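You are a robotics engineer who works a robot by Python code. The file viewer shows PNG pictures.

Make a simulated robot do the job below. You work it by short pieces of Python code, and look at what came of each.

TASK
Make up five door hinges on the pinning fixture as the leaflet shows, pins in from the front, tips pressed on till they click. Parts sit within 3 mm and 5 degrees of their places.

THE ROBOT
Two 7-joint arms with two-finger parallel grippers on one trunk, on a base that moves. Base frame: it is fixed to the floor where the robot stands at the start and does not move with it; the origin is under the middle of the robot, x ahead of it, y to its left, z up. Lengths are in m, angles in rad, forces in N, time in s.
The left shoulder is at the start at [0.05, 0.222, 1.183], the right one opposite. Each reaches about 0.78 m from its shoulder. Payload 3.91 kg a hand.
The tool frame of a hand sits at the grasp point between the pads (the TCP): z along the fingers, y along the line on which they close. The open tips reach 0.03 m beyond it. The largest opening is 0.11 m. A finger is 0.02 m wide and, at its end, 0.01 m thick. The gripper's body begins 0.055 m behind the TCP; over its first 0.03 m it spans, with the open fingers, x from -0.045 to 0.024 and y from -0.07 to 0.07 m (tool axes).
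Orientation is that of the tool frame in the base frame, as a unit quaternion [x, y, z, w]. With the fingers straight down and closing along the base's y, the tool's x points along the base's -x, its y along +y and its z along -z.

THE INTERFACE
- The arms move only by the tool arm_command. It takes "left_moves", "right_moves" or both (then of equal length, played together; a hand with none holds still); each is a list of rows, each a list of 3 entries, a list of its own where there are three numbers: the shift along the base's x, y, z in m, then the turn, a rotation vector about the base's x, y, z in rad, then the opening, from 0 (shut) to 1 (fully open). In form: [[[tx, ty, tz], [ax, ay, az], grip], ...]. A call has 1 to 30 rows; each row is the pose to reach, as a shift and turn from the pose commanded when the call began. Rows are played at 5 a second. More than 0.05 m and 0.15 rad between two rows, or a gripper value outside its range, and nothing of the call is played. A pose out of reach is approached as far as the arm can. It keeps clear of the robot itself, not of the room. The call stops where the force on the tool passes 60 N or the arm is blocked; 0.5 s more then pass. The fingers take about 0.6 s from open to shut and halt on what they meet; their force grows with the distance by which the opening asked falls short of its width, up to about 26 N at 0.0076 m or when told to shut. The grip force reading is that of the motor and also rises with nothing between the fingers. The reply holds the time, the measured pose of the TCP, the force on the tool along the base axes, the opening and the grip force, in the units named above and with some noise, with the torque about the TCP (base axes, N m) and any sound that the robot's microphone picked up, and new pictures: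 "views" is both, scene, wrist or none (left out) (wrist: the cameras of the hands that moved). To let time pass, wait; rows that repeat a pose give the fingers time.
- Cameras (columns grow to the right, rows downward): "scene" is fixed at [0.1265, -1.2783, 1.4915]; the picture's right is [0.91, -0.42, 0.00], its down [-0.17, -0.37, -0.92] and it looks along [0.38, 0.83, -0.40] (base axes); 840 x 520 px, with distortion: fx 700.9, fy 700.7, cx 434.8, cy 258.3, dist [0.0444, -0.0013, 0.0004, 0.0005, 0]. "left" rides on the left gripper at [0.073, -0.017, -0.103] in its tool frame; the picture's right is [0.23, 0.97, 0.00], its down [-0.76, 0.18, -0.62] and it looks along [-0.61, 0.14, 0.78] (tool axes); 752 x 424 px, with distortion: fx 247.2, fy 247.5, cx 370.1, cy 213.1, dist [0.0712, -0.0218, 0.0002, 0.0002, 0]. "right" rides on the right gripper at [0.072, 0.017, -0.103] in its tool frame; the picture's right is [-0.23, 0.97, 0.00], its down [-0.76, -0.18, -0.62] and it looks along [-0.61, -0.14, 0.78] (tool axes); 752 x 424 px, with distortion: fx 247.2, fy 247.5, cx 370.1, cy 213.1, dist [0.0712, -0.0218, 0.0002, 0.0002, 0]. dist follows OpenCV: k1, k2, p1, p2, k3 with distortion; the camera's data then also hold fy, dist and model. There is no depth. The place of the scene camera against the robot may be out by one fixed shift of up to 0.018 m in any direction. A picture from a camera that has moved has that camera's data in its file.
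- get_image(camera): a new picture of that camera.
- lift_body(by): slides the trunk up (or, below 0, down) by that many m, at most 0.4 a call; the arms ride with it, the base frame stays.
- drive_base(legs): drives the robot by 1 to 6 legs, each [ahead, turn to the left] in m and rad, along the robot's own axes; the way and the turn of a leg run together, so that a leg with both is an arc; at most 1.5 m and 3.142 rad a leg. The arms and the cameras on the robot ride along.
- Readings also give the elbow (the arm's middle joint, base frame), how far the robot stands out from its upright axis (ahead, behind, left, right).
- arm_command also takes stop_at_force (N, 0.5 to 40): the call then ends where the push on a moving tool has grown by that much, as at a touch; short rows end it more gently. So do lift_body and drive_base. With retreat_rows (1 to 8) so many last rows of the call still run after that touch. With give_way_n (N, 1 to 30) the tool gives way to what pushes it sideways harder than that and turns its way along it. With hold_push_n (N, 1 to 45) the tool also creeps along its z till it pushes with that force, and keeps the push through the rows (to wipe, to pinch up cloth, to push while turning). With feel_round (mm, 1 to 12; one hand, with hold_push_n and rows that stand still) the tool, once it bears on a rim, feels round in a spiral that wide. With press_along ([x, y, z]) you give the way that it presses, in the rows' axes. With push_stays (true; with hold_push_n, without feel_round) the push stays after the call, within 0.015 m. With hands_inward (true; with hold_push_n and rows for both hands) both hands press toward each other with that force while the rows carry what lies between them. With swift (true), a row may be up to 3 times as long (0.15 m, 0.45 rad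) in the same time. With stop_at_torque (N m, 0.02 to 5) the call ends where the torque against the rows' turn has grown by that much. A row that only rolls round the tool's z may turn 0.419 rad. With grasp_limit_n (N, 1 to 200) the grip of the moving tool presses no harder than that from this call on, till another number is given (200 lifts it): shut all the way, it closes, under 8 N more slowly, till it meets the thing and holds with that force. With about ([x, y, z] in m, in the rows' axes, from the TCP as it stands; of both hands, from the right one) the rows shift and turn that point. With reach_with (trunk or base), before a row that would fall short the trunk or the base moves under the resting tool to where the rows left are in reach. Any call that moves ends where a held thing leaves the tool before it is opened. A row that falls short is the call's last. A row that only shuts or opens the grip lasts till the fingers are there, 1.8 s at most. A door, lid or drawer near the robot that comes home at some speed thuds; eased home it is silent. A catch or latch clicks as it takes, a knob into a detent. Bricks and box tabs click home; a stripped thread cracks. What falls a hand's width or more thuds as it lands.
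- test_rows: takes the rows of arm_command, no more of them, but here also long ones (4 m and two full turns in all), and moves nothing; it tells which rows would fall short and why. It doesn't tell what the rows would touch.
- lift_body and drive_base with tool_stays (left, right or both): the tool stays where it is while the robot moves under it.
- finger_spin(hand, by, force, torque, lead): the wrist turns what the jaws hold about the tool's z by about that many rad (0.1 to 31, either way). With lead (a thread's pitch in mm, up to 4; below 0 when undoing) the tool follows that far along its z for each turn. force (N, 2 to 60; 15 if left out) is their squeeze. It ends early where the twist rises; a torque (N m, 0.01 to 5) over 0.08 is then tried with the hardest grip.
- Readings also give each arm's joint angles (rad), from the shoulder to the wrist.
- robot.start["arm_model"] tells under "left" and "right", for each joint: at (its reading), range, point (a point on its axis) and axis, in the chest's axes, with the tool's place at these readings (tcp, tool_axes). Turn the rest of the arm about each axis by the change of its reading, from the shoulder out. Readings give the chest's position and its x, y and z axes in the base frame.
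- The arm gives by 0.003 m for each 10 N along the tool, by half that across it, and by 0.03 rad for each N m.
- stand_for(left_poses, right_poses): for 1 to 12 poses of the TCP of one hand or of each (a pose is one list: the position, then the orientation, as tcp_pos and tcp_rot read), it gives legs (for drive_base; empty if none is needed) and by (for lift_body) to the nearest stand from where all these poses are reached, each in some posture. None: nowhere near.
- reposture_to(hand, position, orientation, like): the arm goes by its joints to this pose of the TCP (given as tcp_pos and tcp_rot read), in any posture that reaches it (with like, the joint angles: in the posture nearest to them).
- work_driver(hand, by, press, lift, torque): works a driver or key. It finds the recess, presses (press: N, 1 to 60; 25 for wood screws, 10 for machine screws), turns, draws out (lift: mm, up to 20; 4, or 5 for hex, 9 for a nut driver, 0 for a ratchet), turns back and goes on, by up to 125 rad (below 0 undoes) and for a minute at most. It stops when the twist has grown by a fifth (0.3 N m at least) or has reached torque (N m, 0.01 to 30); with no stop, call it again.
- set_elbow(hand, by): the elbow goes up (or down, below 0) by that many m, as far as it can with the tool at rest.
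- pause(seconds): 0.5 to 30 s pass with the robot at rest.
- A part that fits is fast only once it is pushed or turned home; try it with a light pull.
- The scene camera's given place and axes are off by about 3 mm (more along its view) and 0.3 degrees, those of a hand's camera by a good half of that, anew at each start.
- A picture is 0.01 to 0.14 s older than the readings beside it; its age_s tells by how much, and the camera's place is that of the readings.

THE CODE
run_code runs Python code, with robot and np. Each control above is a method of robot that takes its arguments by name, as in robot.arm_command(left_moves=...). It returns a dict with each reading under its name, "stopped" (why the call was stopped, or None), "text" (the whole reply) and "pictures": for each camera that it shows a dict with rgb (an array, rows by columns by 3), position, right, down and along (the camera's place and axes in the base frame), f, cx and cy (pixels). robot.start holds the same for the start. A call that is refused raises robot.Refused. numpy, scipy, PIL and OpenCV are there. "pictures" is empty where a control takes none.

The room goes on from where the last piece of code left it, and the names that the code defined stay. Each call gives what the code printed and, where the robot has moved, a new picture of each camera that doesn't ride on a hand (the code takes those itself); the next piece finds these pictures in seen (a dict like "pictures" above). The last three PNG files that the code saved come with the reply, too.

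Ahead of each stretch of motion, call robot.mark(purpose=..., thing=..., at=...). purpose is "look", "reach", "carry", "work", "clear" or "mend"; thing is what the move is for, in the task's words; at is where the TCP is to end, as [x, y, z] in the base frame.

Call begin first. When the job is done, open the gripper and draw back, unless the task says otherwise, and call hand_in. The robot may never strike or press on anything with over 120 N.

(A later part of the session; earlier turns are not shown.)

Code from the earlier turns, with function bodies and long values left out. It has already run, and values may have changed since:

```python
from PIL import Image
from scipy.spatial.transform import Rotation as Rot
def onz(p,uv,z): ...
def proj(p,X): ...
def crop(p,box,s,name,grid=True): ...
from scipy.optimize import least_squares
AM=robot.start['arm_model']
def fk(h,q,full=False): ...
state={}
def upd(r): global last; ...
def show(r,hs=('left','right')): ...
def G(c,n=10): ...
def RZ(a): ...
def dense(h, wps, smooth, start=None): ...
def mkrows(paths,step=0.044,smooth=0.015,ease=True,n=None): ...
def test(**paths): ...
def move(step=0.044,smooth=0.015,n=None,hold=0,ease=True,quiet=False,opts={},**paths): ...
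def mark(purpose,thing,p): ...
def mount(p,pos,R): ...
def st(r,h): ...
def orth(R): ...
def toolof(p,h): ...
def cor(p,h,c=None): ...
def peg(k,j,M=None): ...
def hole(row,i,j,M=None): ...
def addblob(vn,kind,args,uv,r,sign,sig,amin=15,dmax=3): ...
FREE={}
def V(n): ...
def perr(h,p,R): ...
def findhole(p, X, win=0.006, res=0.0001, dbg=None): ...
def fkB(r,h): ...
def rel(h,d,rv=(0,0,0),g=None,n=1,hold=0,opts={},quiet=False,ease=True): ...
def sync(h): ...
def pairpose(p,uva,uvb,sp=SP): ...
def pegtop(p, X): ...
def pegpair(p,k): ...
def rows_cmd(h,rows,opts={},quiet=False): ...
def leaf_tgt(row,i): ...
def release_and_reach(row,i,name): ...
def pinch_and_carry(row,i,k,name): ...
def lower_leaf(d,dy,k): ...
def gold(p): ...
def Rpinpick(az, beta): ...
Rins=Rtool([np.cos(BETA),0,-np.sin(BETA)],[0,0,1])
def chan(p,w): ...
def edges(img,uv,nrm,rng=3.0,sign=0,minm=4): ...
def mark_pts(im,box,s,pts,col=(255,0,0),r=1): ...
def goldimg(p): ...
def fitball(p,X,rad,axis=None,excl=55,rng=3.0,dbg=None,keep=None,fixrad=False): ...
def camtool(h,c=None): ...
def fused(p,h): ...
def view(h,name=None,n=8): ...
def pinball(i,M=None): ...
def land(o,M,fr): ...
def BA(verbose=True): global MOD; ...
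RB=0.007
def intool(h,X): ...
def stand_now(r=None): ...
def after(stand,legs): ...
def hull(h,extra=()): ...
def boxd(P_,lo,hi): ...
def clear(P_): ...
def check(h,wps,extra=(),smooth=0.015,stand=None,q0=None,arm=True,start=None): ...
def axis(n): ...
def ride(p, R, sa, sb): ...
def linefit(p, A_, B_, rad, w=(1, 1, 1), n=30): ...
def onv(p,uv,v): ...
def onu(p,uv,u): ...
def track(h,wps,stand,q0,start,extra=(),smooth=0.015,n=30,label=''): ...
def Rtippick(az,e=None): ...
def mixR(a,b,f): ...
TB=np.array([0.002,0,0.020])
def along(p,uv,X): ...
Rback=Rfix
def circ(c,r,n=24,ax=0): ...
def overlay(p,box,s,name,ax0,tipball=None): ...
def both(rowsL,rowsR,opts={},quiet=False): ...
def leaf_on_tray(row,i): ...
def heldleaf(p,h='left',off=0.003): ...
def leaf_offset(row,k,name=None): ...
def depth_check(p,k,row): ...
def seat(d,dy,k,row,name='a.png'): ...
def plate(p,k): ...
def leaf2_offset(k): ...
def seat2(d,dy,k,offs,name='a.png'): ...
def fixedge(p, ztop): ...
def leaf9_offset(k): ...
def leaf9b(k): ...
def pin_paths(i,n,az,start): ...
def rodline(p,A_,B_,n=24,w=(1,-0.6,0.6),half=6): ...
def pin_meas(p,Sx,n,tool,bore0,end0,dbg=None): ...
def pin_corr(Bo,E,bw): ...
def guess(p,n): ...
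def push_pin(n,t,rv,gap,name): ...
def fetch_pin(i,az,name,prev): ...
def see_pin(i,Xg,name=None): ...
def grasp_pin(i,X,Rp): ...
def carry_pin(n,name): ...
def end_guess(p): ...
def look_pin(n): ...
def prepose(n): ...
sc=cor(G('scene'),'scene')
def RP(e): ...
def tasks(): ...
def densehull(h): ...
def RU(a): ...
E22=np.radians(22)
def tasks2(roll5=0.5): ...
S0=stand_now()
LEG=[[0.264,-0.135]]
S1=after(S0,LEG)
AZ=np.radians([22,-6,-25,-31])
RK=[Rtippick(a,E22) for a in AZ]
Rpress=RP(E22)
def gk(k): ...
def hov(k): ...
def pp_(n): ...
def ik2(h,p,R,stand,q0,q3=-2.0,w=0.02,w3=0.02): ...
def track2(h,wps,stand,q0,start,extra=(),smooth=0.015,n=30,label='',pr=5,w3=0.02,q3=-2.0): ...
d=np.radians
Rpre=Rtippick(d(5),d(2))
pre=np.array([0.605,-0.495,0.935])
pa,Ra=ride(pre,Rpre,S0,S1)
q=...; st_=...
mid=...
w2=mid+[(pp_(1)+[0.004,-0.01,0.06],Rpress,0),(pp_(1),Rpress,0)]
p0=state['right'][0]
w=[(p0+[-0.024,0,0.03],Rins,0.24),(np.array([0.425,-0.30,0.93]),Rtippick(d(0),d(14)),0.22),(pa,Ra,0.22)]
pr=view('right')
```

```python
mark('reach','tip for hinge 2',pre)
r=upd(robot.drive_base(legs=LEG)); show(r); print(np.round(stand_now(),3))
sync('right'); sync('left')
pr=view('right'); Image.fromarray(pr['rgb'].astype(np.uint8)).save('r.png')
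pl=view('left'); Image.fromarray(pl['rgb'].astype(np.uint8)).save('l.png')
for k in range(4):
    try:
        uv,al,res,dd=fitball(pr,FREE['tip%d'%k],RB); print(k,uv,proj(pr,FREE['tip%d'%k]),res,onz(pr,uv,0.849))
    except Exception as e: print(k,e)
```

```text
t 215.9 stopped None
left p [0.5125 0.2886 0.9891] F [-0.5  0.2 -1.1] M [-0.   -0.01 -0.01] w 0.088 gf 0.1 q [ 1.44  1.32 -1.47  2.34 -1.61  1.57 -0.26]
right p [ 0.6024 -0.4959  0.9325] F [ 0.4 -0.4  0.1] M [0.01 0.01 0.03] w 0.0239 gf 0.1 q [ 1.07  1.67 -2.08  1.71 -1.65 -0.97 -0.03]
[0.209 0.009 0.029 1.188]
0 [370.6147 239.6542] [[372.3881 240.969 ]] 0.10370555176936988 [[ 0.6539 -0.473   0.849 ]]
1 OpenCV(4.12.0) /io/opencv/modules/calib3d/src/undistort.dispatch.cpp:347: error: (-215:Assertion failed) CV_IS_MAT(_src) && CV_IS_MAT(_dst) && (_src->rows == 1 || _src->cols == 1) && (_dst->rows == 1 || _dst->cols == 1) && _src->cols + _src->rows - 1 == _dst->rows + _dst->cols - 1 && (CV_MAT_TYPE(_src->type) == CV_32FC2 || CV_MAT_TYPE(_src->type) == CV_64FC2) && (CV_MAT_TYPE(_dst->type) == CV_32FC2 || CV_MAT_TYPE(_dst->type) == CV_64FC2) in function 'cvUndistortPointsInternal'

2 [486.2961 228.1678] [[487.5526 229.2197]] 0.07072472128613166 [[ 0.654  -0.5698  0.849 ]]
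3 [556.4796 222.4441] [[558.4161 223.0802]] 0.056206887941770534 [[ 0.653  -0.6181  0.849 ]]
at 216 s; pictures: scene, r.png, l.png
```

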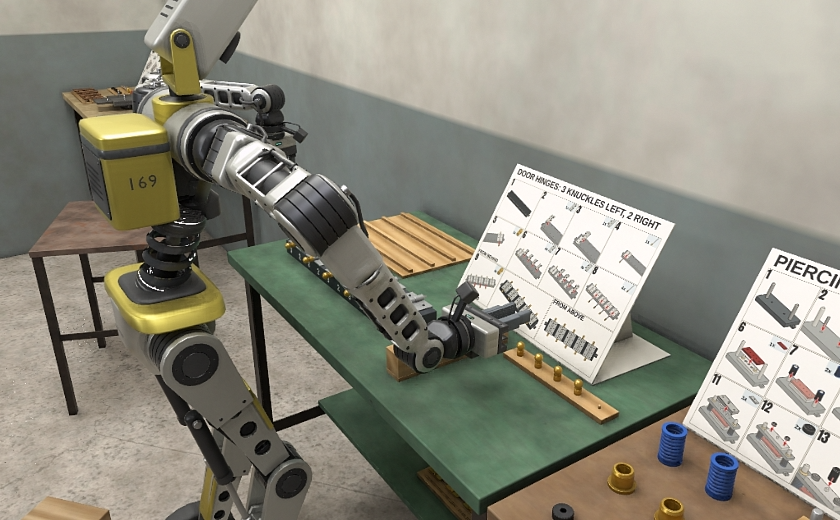

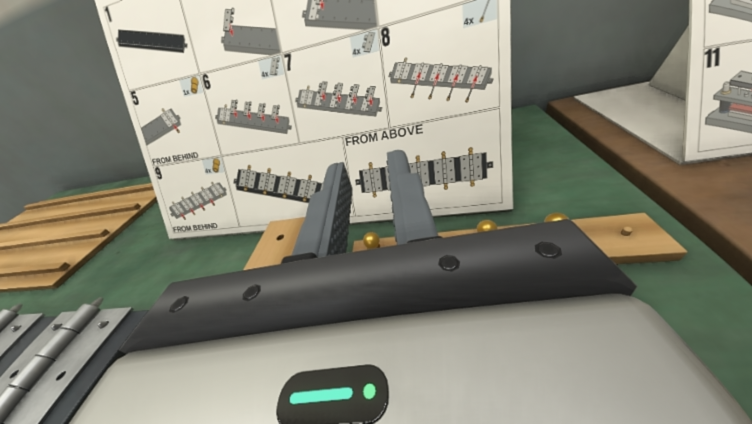

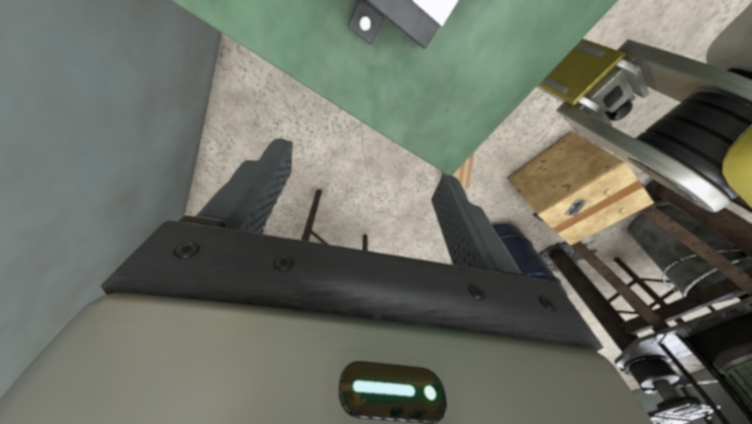

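```python
S1=stand_now()
FREE['tip0']=np.array([0.6530,-0.4738,0.849])
mark('reach','tip for hinge 2',gk(0))
move(right=[(hov(0),RK[0],0.22)])
sync('right')
def meas_tip(k,name='r.png'):
    pr=view('right'); dbg=[]
    uv,al,res,dd=fitball(pr,FREE['tip%d'%k],RB,dbg=dbg); X=onz(pr,uv,0.849)[0]
    c=np.round(uv).astype(int); box=(c[0]-70,max(c[1]-50,0),c[0]+70,c[1]+60)
    im=crop(pr,box,6,None); mark_pts(im,box,6,np.array(dbg),(255,0,0),1); Image.fromarray(im).save(name)
    print('tip',k,X,'res',round(res,2),'dist by size',RB/np.sin(al),np.linalg.norm(X-pr['position']),'in tool',intool('right',X))
    return X
X=meas_tip(0)
```

```text
t 217.3 stopped None
right p [ 0.6056 -0.4944  0.8803] F [1.5 0.9 0. ] M [ 0.02 -0.   -0.01] w 0.0239 gf 0.1 q [ 1.01  1.62 -1.95  1.5  -2.31 -0.69  0.52]
  > right joints allow a turn about the tool's z of: [2.443, -3.491]
tip 0 [ 0.6535 -0.4726  0.849 ] res 0.14 dist by size 0.17770291977576497 0.18393351428976865 in tool [-0.0098 -0.0013  0.0601]
at 217 s; pictures: scene, r.png
```

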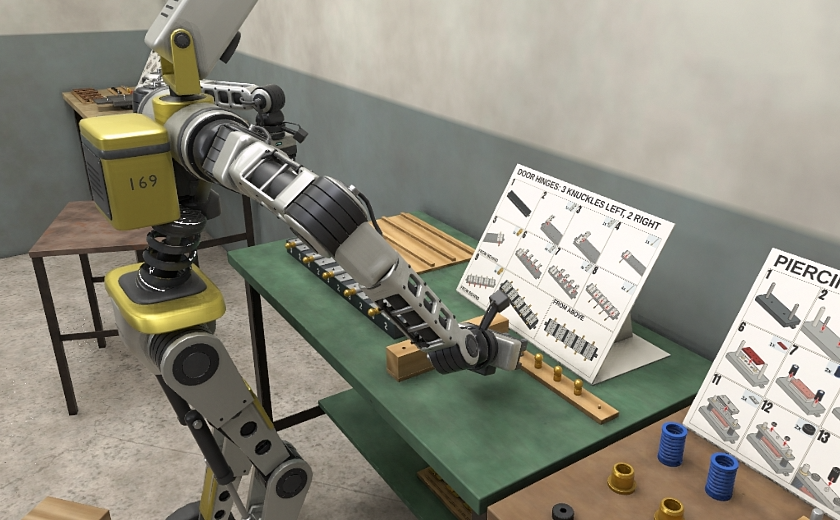

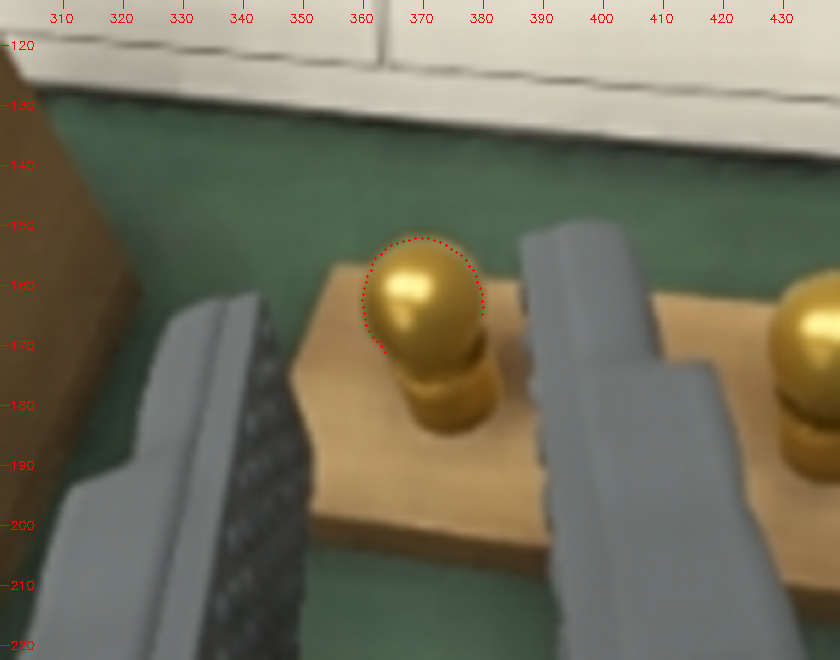

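```python
FREE['tip0']=np.array([0.6533,-0.4728,0.849])
mark('reach','tip for hinge 2',gk(0))
move(right=[(gk(0),RK[0],0.22)],step=0.02)
sync('right'); X=meas_tip(0); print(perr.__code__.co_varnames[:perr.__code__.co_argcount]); print(state['right'][0]-gk(0), np.degrees(Rot.from_matrix(state['right'][1]@RK[0].T).as_rotvec()))
```

```text
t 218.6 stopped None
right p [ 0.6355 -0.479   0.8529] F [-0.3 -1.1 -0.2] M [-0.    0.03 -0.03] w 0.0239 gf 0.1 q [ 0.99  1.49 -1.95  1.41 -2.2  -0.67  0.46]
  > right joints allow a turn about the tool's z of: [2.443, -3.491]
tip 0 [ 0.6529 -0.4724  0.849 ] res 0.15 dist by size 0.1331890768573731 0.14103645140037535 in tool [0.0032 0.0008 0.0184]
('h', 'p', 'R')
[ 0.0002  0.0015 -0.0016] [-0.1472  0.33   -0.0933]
at 219 s; pictures: scene, r.png
```

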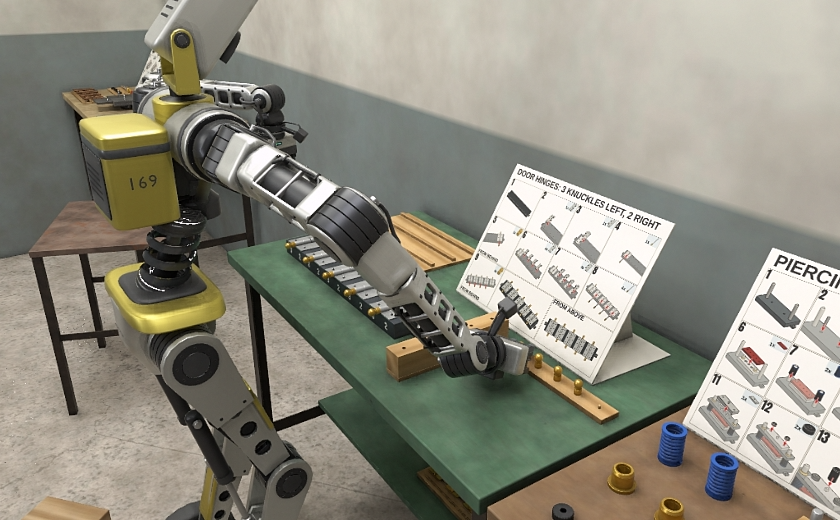

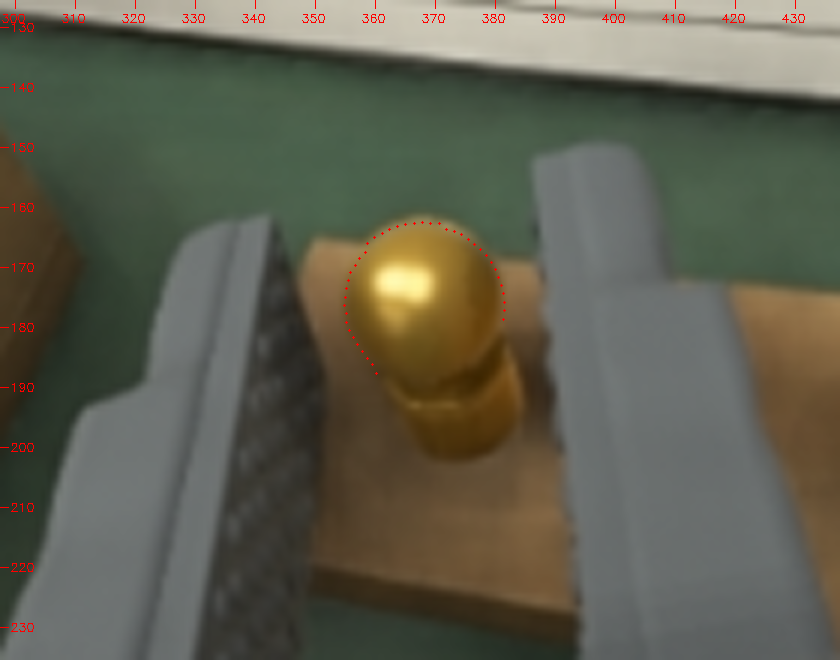

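```python
def grip_tip(k,X):
    R=state['right'][1]; t=intool('right',X); dd=R@np.array([np.clip(t[0]-TB[0],-.001,.001),t[1],0.0])
    mark('reach','tip for hinge %d'%(k+2),state['right'][0]+dd)
    rows_cmd('right',[(dd,(0,0,0),0.17),(dd,(0,0,0),0.0),(dd,(0,0,0),0.0)])
    sync('right')
grip_tip(0,X)
X=meas_tip(0); 
```

```text
t 219.4 stopped None
right p [ 0.6357 -0.4811  0.8538] F [ 0.6 -0.5  0.2] M [-0.   -0.02  0.03] w 0.0126 gf 26.7 q [ 0.99  1.49 -1.95  1.41 -2.2  -0.68  0.44]
  > right joints allow a turn about the tool's z of: [2.443, -3.491]
tip 0 [ 0.6542 -0.4711  0.849 ] res 0.21 dist by size 0.1448491637575397 0.14299811180564448 in tool [ 0.0033 -0.001   0.0205]
at 219 s; pictures: scene, r.png
```

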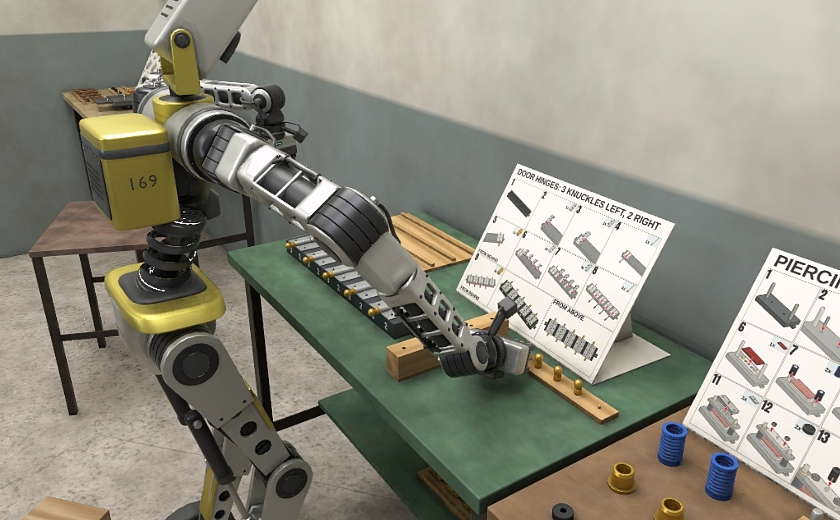

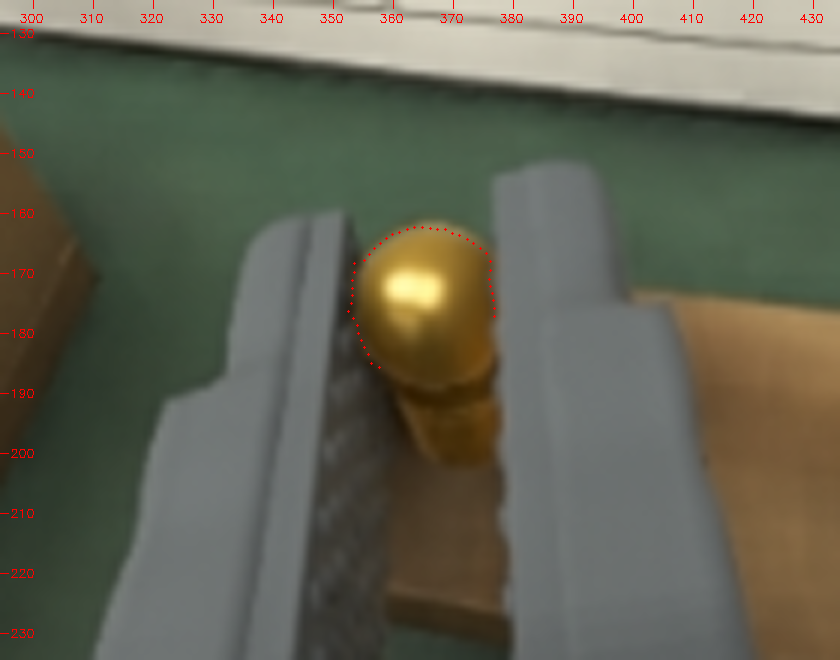

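```python
TBk=np.array([0.0032,0,0.0195])
mark('carry','tip for hinge 2',state['right'][0]+[0,0,0.032])
rel('right',[0,0,0.032],n=3,opts=dict(stop_at_force=12)); sync('right')
def pp_(n,t=None): return axis(n)+[0.085,0,0.0012]-Rpress@(TBk if t is None else t)
mid=[(np.array([0.632,-0.47,0.925]),Rtippick(d(6),d(10)),0),(np.array([0.63,-0.36,0.965]),Rtippick(d(-18),d(22)),0),(np.array([0.635,-0.20,1.0]),Rtippick(d(-30),d(68)),0),(np.array([0.64,-0.04,0.985]),mixR(Rtippick(d(-30),d(68)),Rpress,0.85),0)]
wR=mid+[(pp_(1)+[0.006,-0.006,0.055],Rpress,0),(pp_(1),Rpress,0)]
track2('right',wR,S1,last['right_joint angles'],state['right'],smooth=0.02,n=50,label='swing')
def bp(n,ro=0.0):
    Rl=RU(-ro)@Rback; return axis(n)+[-0.088,0,0]-Rl@np.array([0,0,0.019]),Rl
sync('left')
b,Rl=bp(1); wL=[(np.array([0.47,0.12,0.975]),Rl,0.1),(b+[-0.002,0,0.05],Rl,0),(b,Rl,0)]
track2('left',wL,S1,last['left_joint angles'],state['left'],n=30,label='left',q3=-1.7,pr=10)
test(left=wL,right=wR)
pr=view('right'); crop(pr,(300,120,440,230),6,'r.png');
```

```text
t 221.0 stopped None
right p [ 0.6364 -0.4811  0.8854] F [ 0.2  0.9 -0.8] M [ 0.01 -0.01  0.02] w 0.0126 gf 26.1 q [ 1.04  1.58 -1.9   1.5  -2.31 -0.6   0.54]
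  > right joints allow a turn about the tool's z of: [2.443, -3.491]
     [ 0.637 -0.48   0.886] [ 1.07  1.58 -1.93  1.5  -2.31 -0.6   0.54] elb [ 0.29 -0.51  1.17]
     [ 0.633 -0.47   0.919] [ 1.12  1.65 -2.01  1.74 -1.66 -0.67 -0.04] elb [ 0.27 -0.51  1.18]
     [ 0.631 -0.411  0.946] [ 1.18  1.66 -1.97  2.13 -0.76 -0.77 -0.89] elb [ 0.26 -0.51  1.18]
     [ 0.631 -0.344  0.968] [ 1.36  1.48 -1.96  2.37 -0.1  -1.21 -1.29] elb [ 0.32 -0.5   1.17]
     [ 0.632 -0.287  0.981] [ 1.6   1.26 -1.95  2.39  0.49 -1.41 -1.36] elb [ 0.38 -0.49  1.18]
     [ 0.634 -0.229  0.994] [ 1.79  1.01 -1.94  2.26  1.02 -1.46 -1.3 ] elb [ 0.44 -0.45  1.22]
     [ 0.636 -0.17   0.997] [ 1.87  0.79 -1.95  2.06  1.42 -1.39 -1.4 ] elb [ 0.49 -0.4   1.25]
     [ 0.638 -0.109  0.991] [ 1.86  0.58 -1.95  1.83  1.74 -1.35 -1.66] elb [ 0.52 -0.35  1.25]
     [ 0.64  -0.047  0.984] [ 1.8   0.35 -1.95  1.53  2.02 -1.4  -1.96] elb [ 0.55 -0.29  1.25]
     [0.642 0.037 0.945] [ 1.67  0.04 -1.97  1.16  2.15 -1.43 -2.11] elb [ 0.56 -0.2   1.21]
     [0.637 0.065 0.88 ] [ 1.51 -0.09 -2.02  0.96  2.12 -1.39 -2.19] elb [ 0.56 -0.16  1.16]
swing len 0.95 {'leaflet': 0.048, 'block': 0.022, 'fixture': 0.019, 'table': 0.026, 'arm-block': 0.048} err 0.0001 jump 0.2 min|q6| 0.59
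     [0.512 0.289 0.989] [ 1.51  1.32 -1.55  2.34 -1.6   1.56 -0.26] elb [0.34 0.52 1.18]
     [0.488 0.19  0.981] [ 1.61  0.97 -1.7   2.44 -1.62  1.49  0.  ] elb [0.43 0.47 1.19]
     [0.465 0.097 0.956] [ 1.53  0.56 -1.72  2.38 -1.72  1.48  0.23] elb [0.51 0.38 1.17]
     [0.459 0.065 0.879] [ 1.25  0.43 -1.76  2.24 -2.01  1.5   0.25] elb [0.51 0.35 1.1 ]
left len 0.29 {'fixture': 0.015, 'table': 0.027} err 0.0 jump 0.05 min|q6| 1.48
24 rows: every row is in reach
at 221 s; pictures: scene, r.png
```

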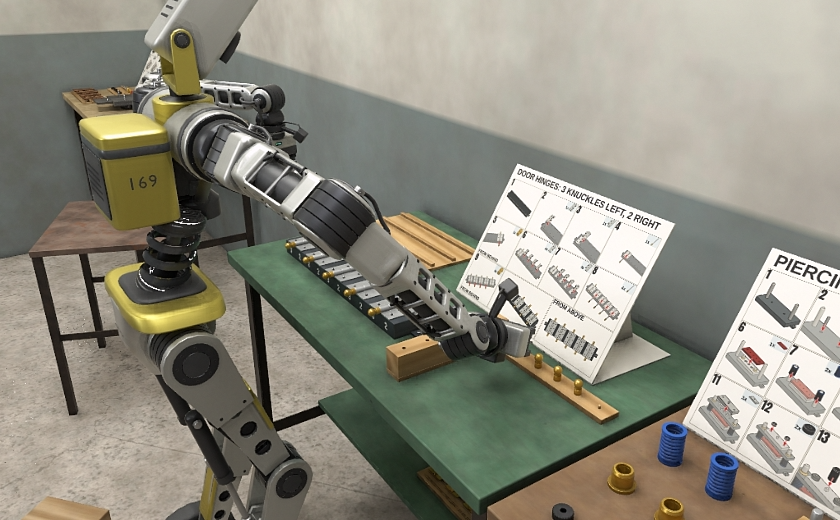

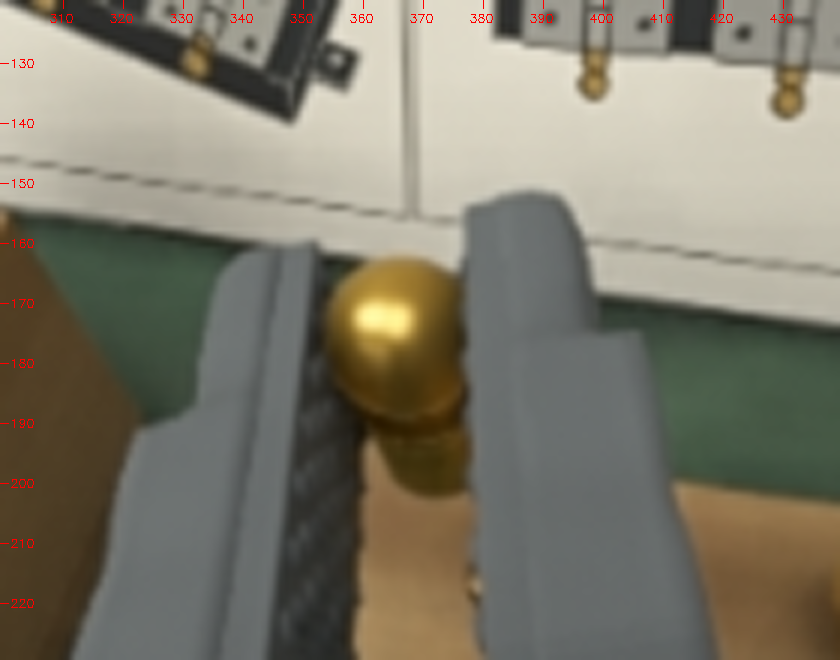

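```python
sync('right'); sync('left')
wR=mid+[(pp_(1)+[0.006,-0.006,0.06],Rpress,0),(pp_(1)+[0.002,0,0.022],Rpress,0)]
wL=[(np.array([0.47,0.12,0.975]),Rl,0.1),(b+[-0.002,0,0.06],Rl,0),(b+[-0.001,0,0.025],Rl,0)]
mark('carry','tip for hinge 2',pp_(1))
move(left=wL,right=wR,smooth=0.02)
sync('right'); sync('left')
pr=view('right'); pl=view('left')
print(state['right'][0]-wR[-1][0],np.degrees(Rot.from_matrix(state['right'][1]@Rpress.T).as_rotvec()),state['left'][0]-wL[-1][0])
ax0=axis(1)+[0,0,0.0012]; tbk=state['right'][0]+state['right'][1]@TBk
overlay(pr,(310,140,440,250),7,'r.png',ax0,tbk)
Image.fromarray(pl['rgb'].astype(np.uint8)).save('l.png')
```

```text
t 226.2 stopped None
left p [0.4568 0.0639 0.9027] F [-0.2 -0.3  0. ] M [ 0.01 -0.   -0.01] w 0.0 gf 20.2 q [ 1.26  0.44 -1.69  2.28 -1.95  1.57  0.27]
right p [0.6363 0.0623 0.902 ] F [-0.4 -0.1 -0.6] M [-0.04 -0.01 -0.01] w 0.0126 gf 25.7 q [ 1.31 -0.02 -1.53  1.02  1.66 -1.66 -2.07]
  > left joints allow a turn about the tool's z of: [3.316, -2.967]
  > right joints allow a turn about the tool's z of: [5.061, -0.873]
[-0.0028 -0.0015 -0.0001] [ 0.2695 -0.1498 -0.1412] [-0.0012 -0.0011 -0.0006]
at 226 s; pictures: scene, r.png, l.png
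```

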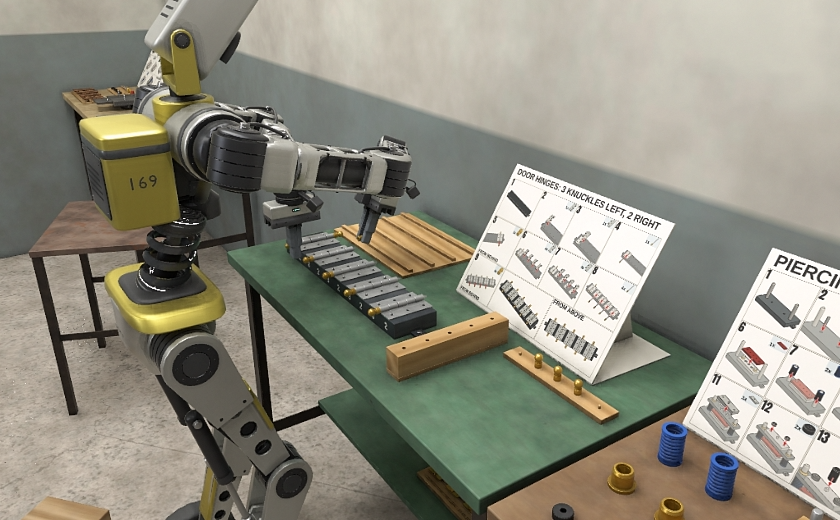

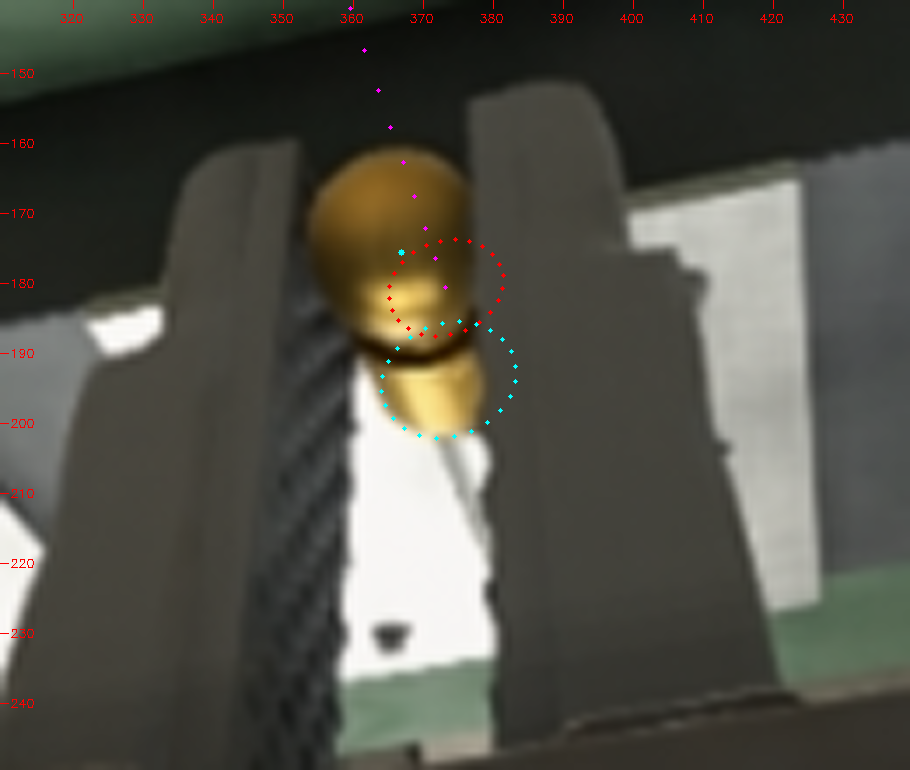

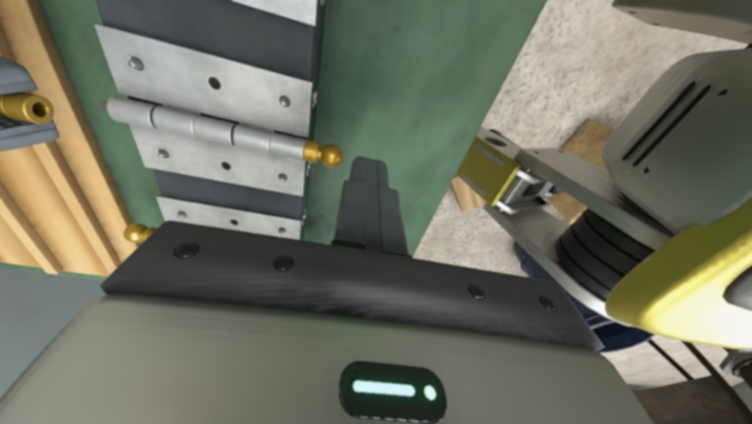

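```python
def headfit(p,n,dbg=None):
    X=axis(n)+[-0.065,0,0.0012]
    uv,al,res,dd=fitball(p,X,RB,axis=[1,0,0],dbg=dbg); return uv,onz(p,uv,X[2])[0],res
print(headfit(pl,1), axis(1))
overlay(pl,(0,60,160,160),6,'l.png',ax0,tbk)
# fixture features in the right view: pegs of both leaves
box=(250,130,500,270); im=crop(pr,box,4,None)
pts=[peg(i,j) for i in (2,3) for j in (-1,0,1)]
print(np.array(pts)); mark_pts(im,box,4,proj(pr,pts),(255,0,0),2); Image.fromarray(im).save('r.png')
box=(80,30,360,200); im=crop(pl,box,4,None); mark_pts(im,box,4,proj(pl,pts),(255,0,0),2); Image.fromarray(im).save('l2.png')
```

```text
(array([330.937 , 155.5013]), array([0.4811, 0.0641, 0.8608]), 0.05731329049573661) [0.5475 0.0652 0.8596]
[[0.5115 0.0902 0.8611]
 [0.5475 0.0902 0.8611]
 [0.5835 0.0902 0.8611]
 [0.5115 0.0402 0.8611]
 [0.5475 0.0402 0.8611]
 [0.5835 0.0402 0.8611]]
at 226 s; pictures: l.png, r.png, l2.png
```

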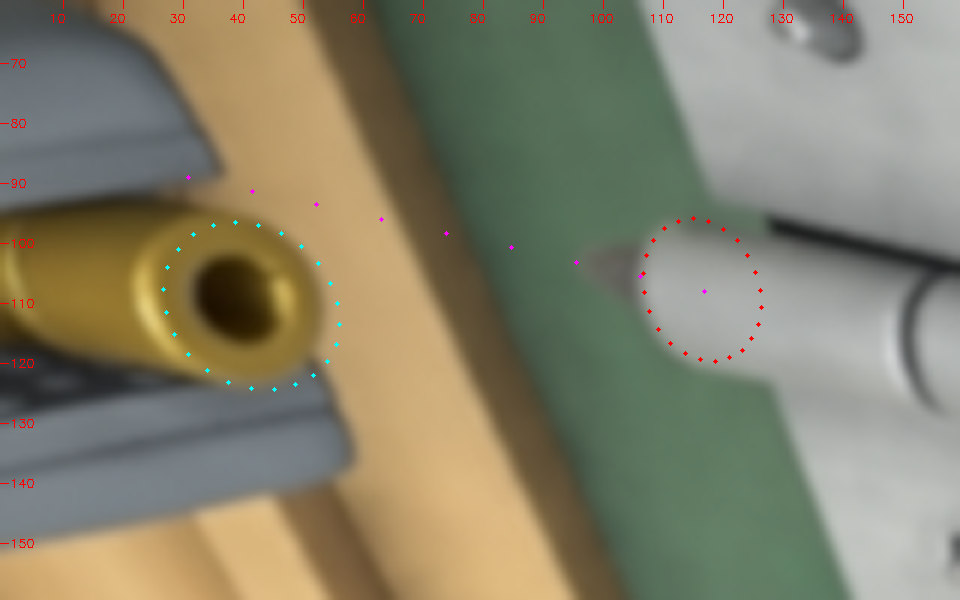

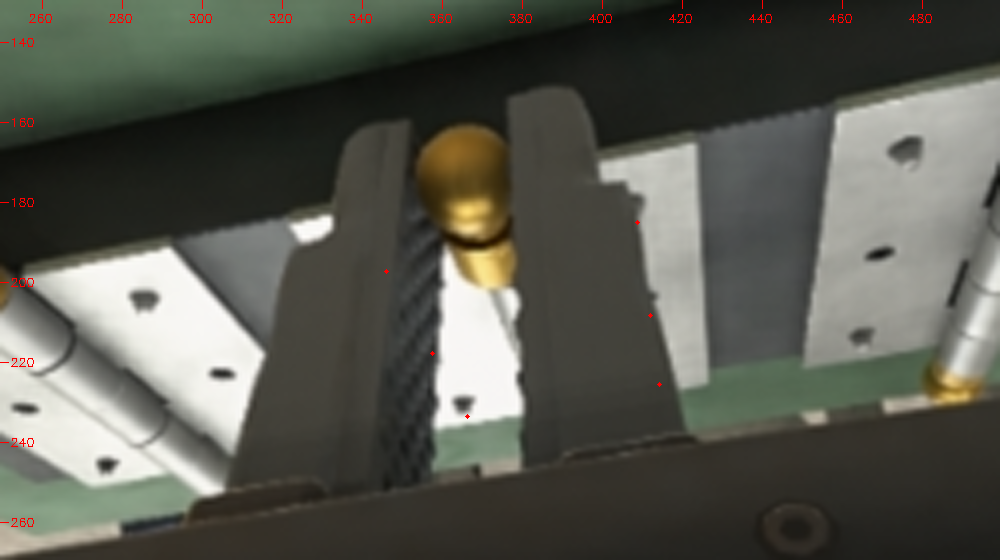

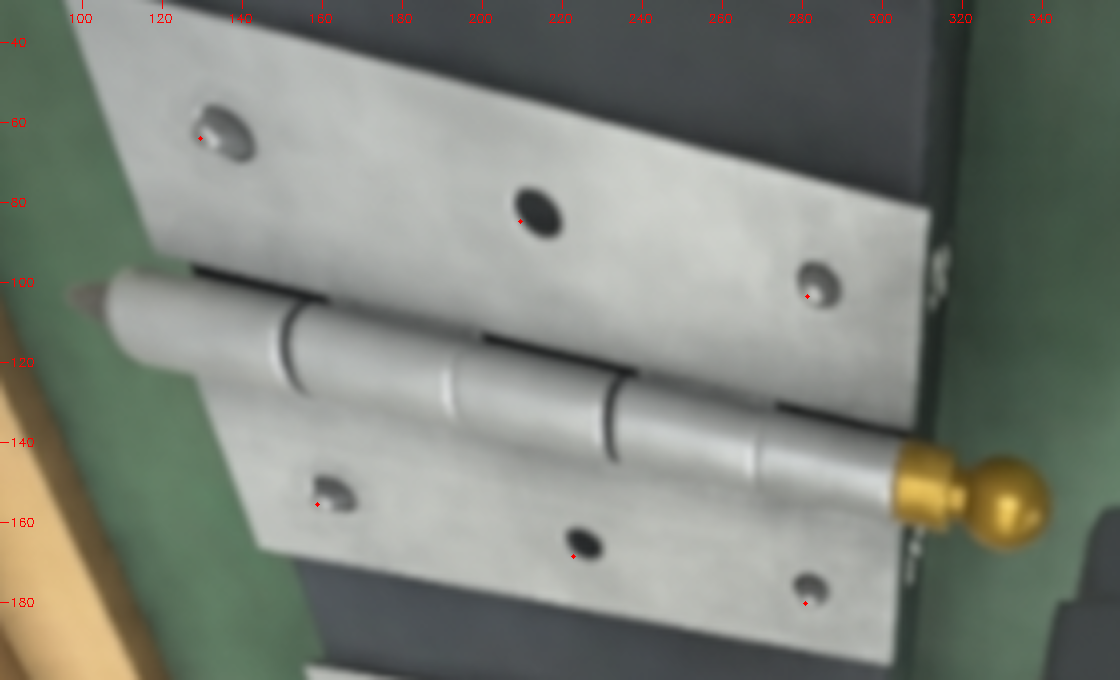

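```python
mark('carry','tip for hinge 2',pp_(1))
move(left=[(b,Rl,0)],right=[(pp_(1)+[0,0.0005,0],Rpress,0)],step=0.012)
def align(n,lbox=None):
    global pr,pl,ax0,tbk,sc
    sync('right'); sync('left')
    pr=view('right'); pl=view('left'); sc=cor(G('scene'),'scene')
    ax0=axis(n)+[0,0,0.0012]; tbk=state['right'][0]+state['right'][1]@TBk
    print('ball-axis',(tbk-ax0).round(4),'rot err',np.degrees(Rot.from_matrix(state['right'][1]@Rpress.T).as_rotvec()).round(2),'left',state['left'][0].round(4))
    overlay(pr,(335,150,415,235),9,'r.png',ax0,tbk)
    c=np.round(proj(pl,ax0+[0.06,0,0])[0]).astype(int); x0=max(c[0]-55,0); y0=max(c[1]-40,0)
    overlay(pl,(x0,y0,x0+110,y0+80),9,'l.png',ax0,tbk)
    c=np.round(proj(sc,ax0+[0.06,0,0])[0]).astype(int)
    overlay(sc,(c[0]-30,c[1]-25,c[0]+30,c[1]+20),14,'s.png',ax0,tbk)
align(1)
```

```text
t 227.4 stopped None
left p [0.4595 0.0645 0.8778] F [-0.5 -0.2  0.5] M [-0.    0.03 -0.01] w 0.0 gf 20.5 q [ 1.22  0.44 -1.74  2.24 -2.01  1.53  0.23]
right p [0.6362 0.0664 0.8801] F [-1.   0.2 -0.5] M [-0.    0.04 -0.01] w 0.0126 gf 25.6 q [ 1.27 -0.05 -1.54  0.94  1.63 -1.63 -2.11]
  > left joints allow a turn about the tool's z of: [3.491, -2.967]
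  > right joints allow a turn about the tool's z of: [5.061, -0.873]
ball-axis [ 0.0846  0.0023 -0.0001] rot err [-0.17  0.12 -0.12] left [0.4595 0.065  0.8782]
at 227 s; pictures: scene, r.png, l.png, s.png
```

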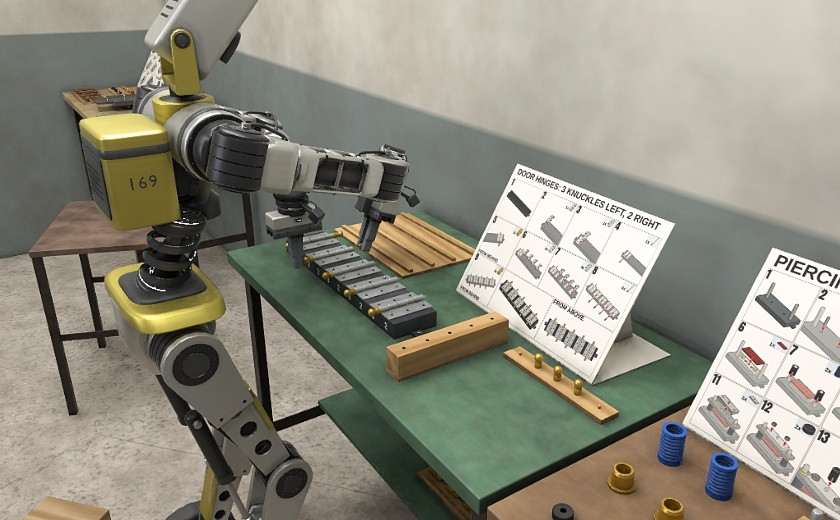

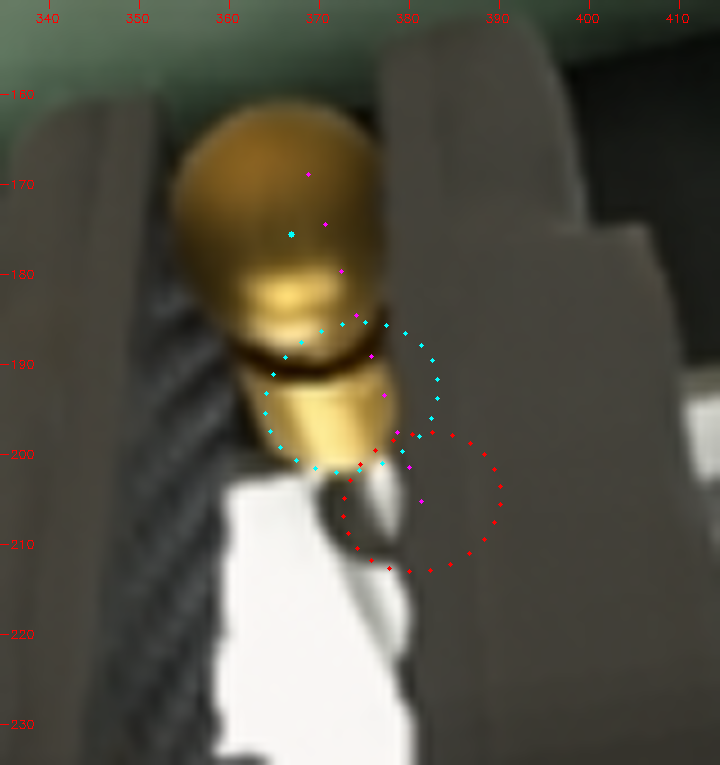

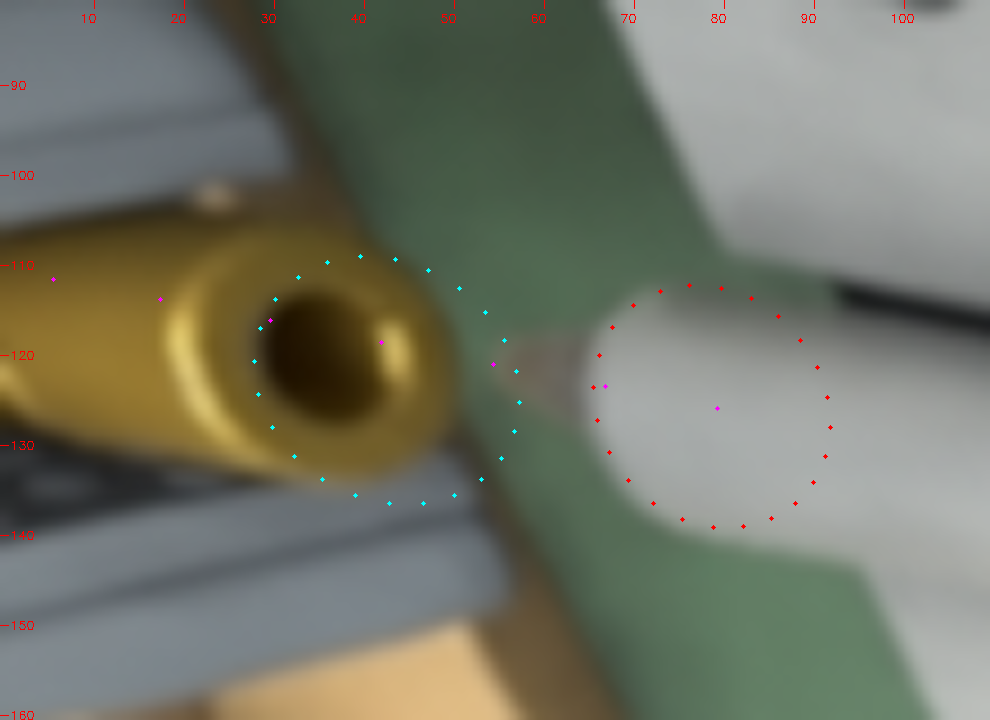

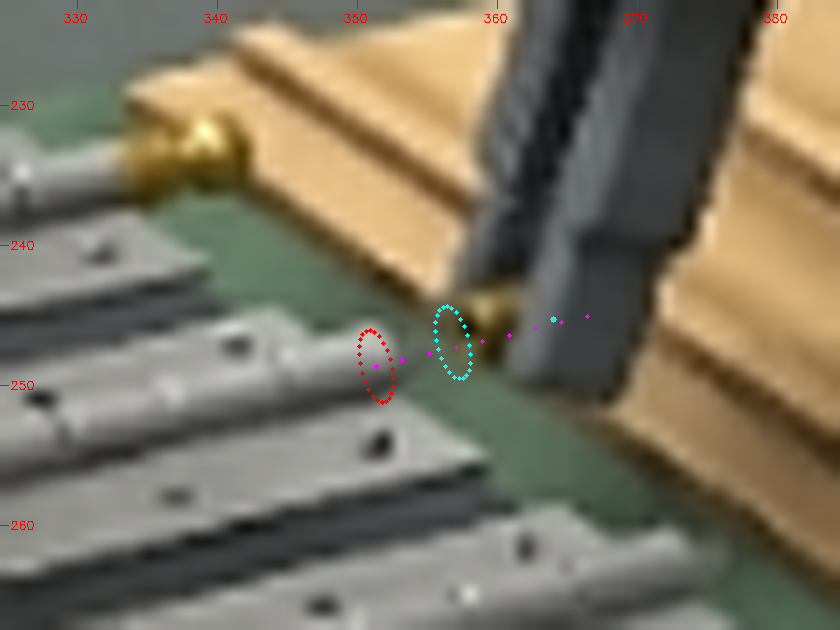

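```python
mark('work','tip for hinge 2',pp_(1)+[-0.014,0,0])
both([[0.002,0,0],[0.004,0,0],[0.0055,0,0],[0.0065,0,0]],[[-0.002,-0.0009,0],[-0.004,-0.0009,0],[-0.006,-0.0009,0],[-0.008,-0.0009,0]],opts=dict(stop_at_force=3))
align(1); print(headfit(pl,1))
```

```text
t 228.5 stopped None
left p [0.4657 0.0659 0.8789] F [-2.  -1.1  0.7] M [-0.01  0.05  0.  ] w 0.0 gf 20.6 q [ 1.23  0.44 -1.73  2.22 -2.    1.52  0.21]
right p [0.63   0.0651 0.8805] F [-0.1  0.9 -0.2] M [ 0.01  0.01 -0.01] w 0.0126 gf 26.4 q [ 1.27 -0.03 -1.54  1.    1.63 -1.63 -2.08]
  > left joints allow a turn about the tool's z of: [3.316, -3.142]
  > right joints allow a turn about the tool's z of: [5.061, -0.873]
ball-axis [0.0782 0.0005 0.0001] rot err [-0.12  0.09 -0.15] left [0.4653 0.0658 0.8791]
(array([337.6909, 175.2861]), array([0.4822, 0.0647, 0.8608]), 0.19314632720845049)
at 229 s; pictures: scene, r.png, l.png, s.png
```

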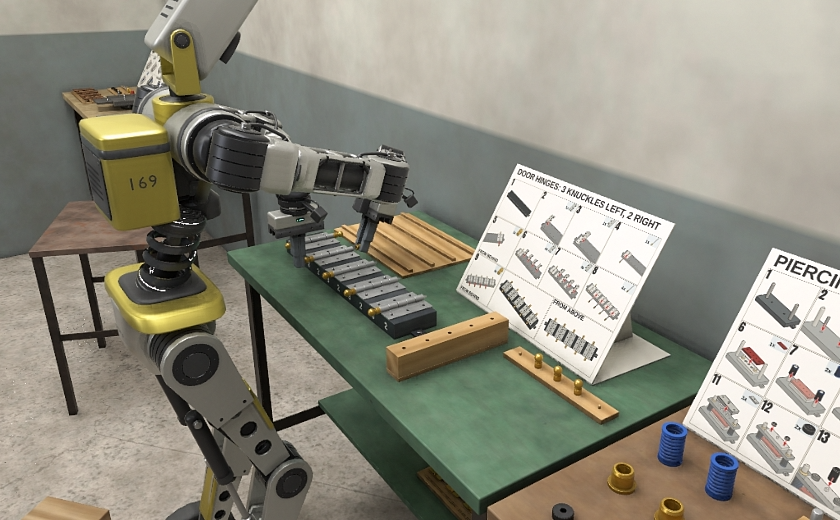

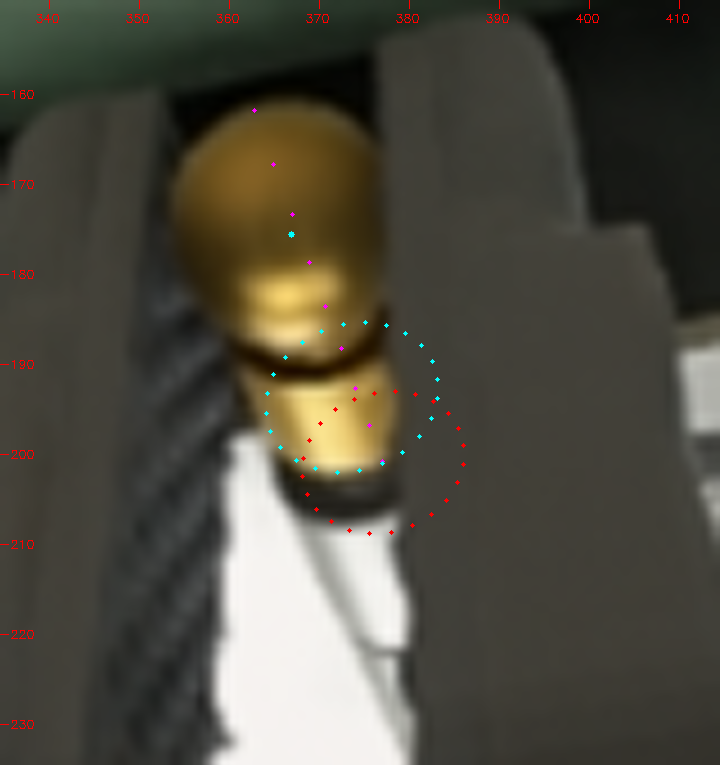

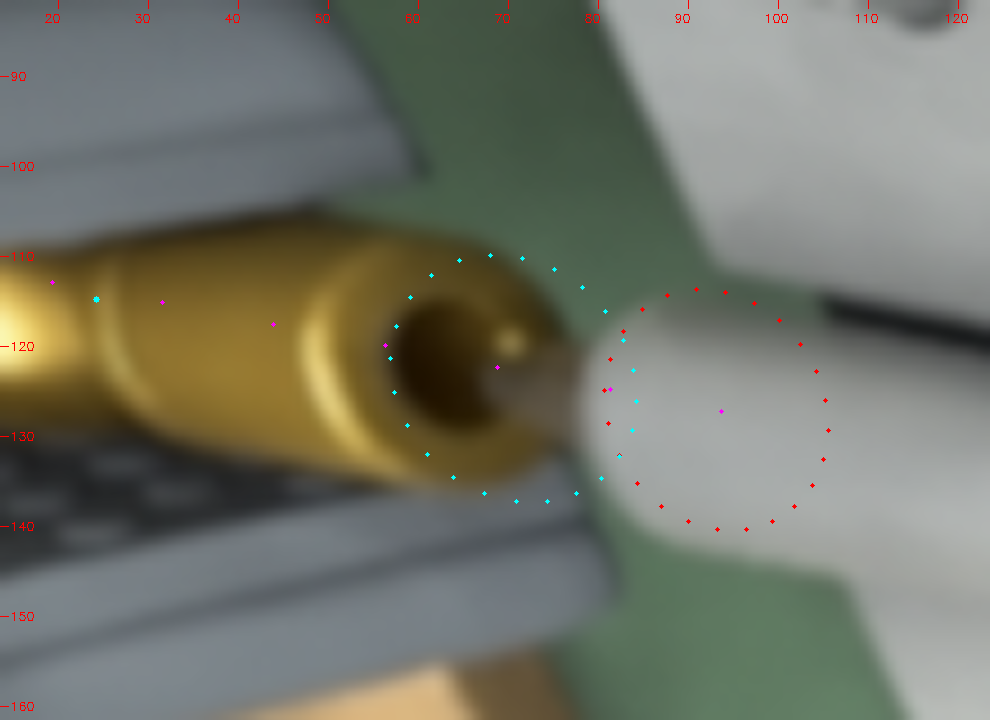

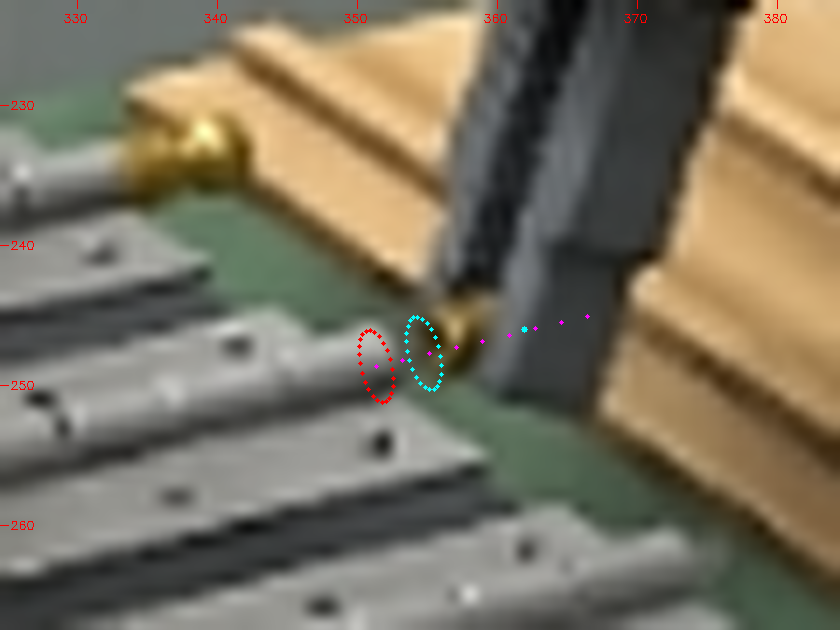

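```python
mark('work','tip for hinge 2',state['right'][0]+[-0.010,0,0])
r=rows_cmd('right',[((-x,0.0002,0),(0,0,0),0) for x in (0.002,0.004,0.006,0.008,0.0095,0.011,0.0125)],opts=dict(stop_at_force=6)); show(r,('left',))
align(1)
```

```text
t 230.7 stopped stopped in row 7 (right hand): the force on the tool changed by as much as was asked; the commanded pose now lies on the row's line, as far along as the tool got
right p [0.6204 0.0653 0.8808] F [0.7 1.5 0. ] M [-0.01  0.02  0.  ] w 0.0126 gf 25.7 q [ 1.26 -0.   -1.54  1.07  1.62 -1.62 -2.03]
  > right joints allow a turn about the tool's z of: [5.061, -0.873]
  > heard: snap
  > stopped in row 7 (right hand): the force on the tool changed by as much as was asked; the commanded pose now lies on the row's line, as far along as the tool got
t 230.7 stopped stopped in row 7 (right hand): the force on the tool changed by as much as was asked; the commanded pose now lies on the row's line, as far along as the tool got
left p [0.4653 0.0655 0.8775] F [-1.1  0.8  0.4] M [0.01 0.02 0.  ] w 0.0 gf 20.3 q [ 1.22  0.45 -1.73  2.22 -2.    1.52  0.21]
  > right joints allow a turn about the tool's z of: [5.061, -0.873]
  > heard: snap
  > stopped in row 7 (right hand): the force on the tool changed by as much as was asked; the commanded pose now lies on the row's line, as far along as the tool got
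ball-axis [0.0687 0.0009 0.0004] rot err [-0.12 -0.17 -0.49] left [0.465  0.066  0.8781]
at 231 s; pictures: scene, r.png, l.png, s.png
```

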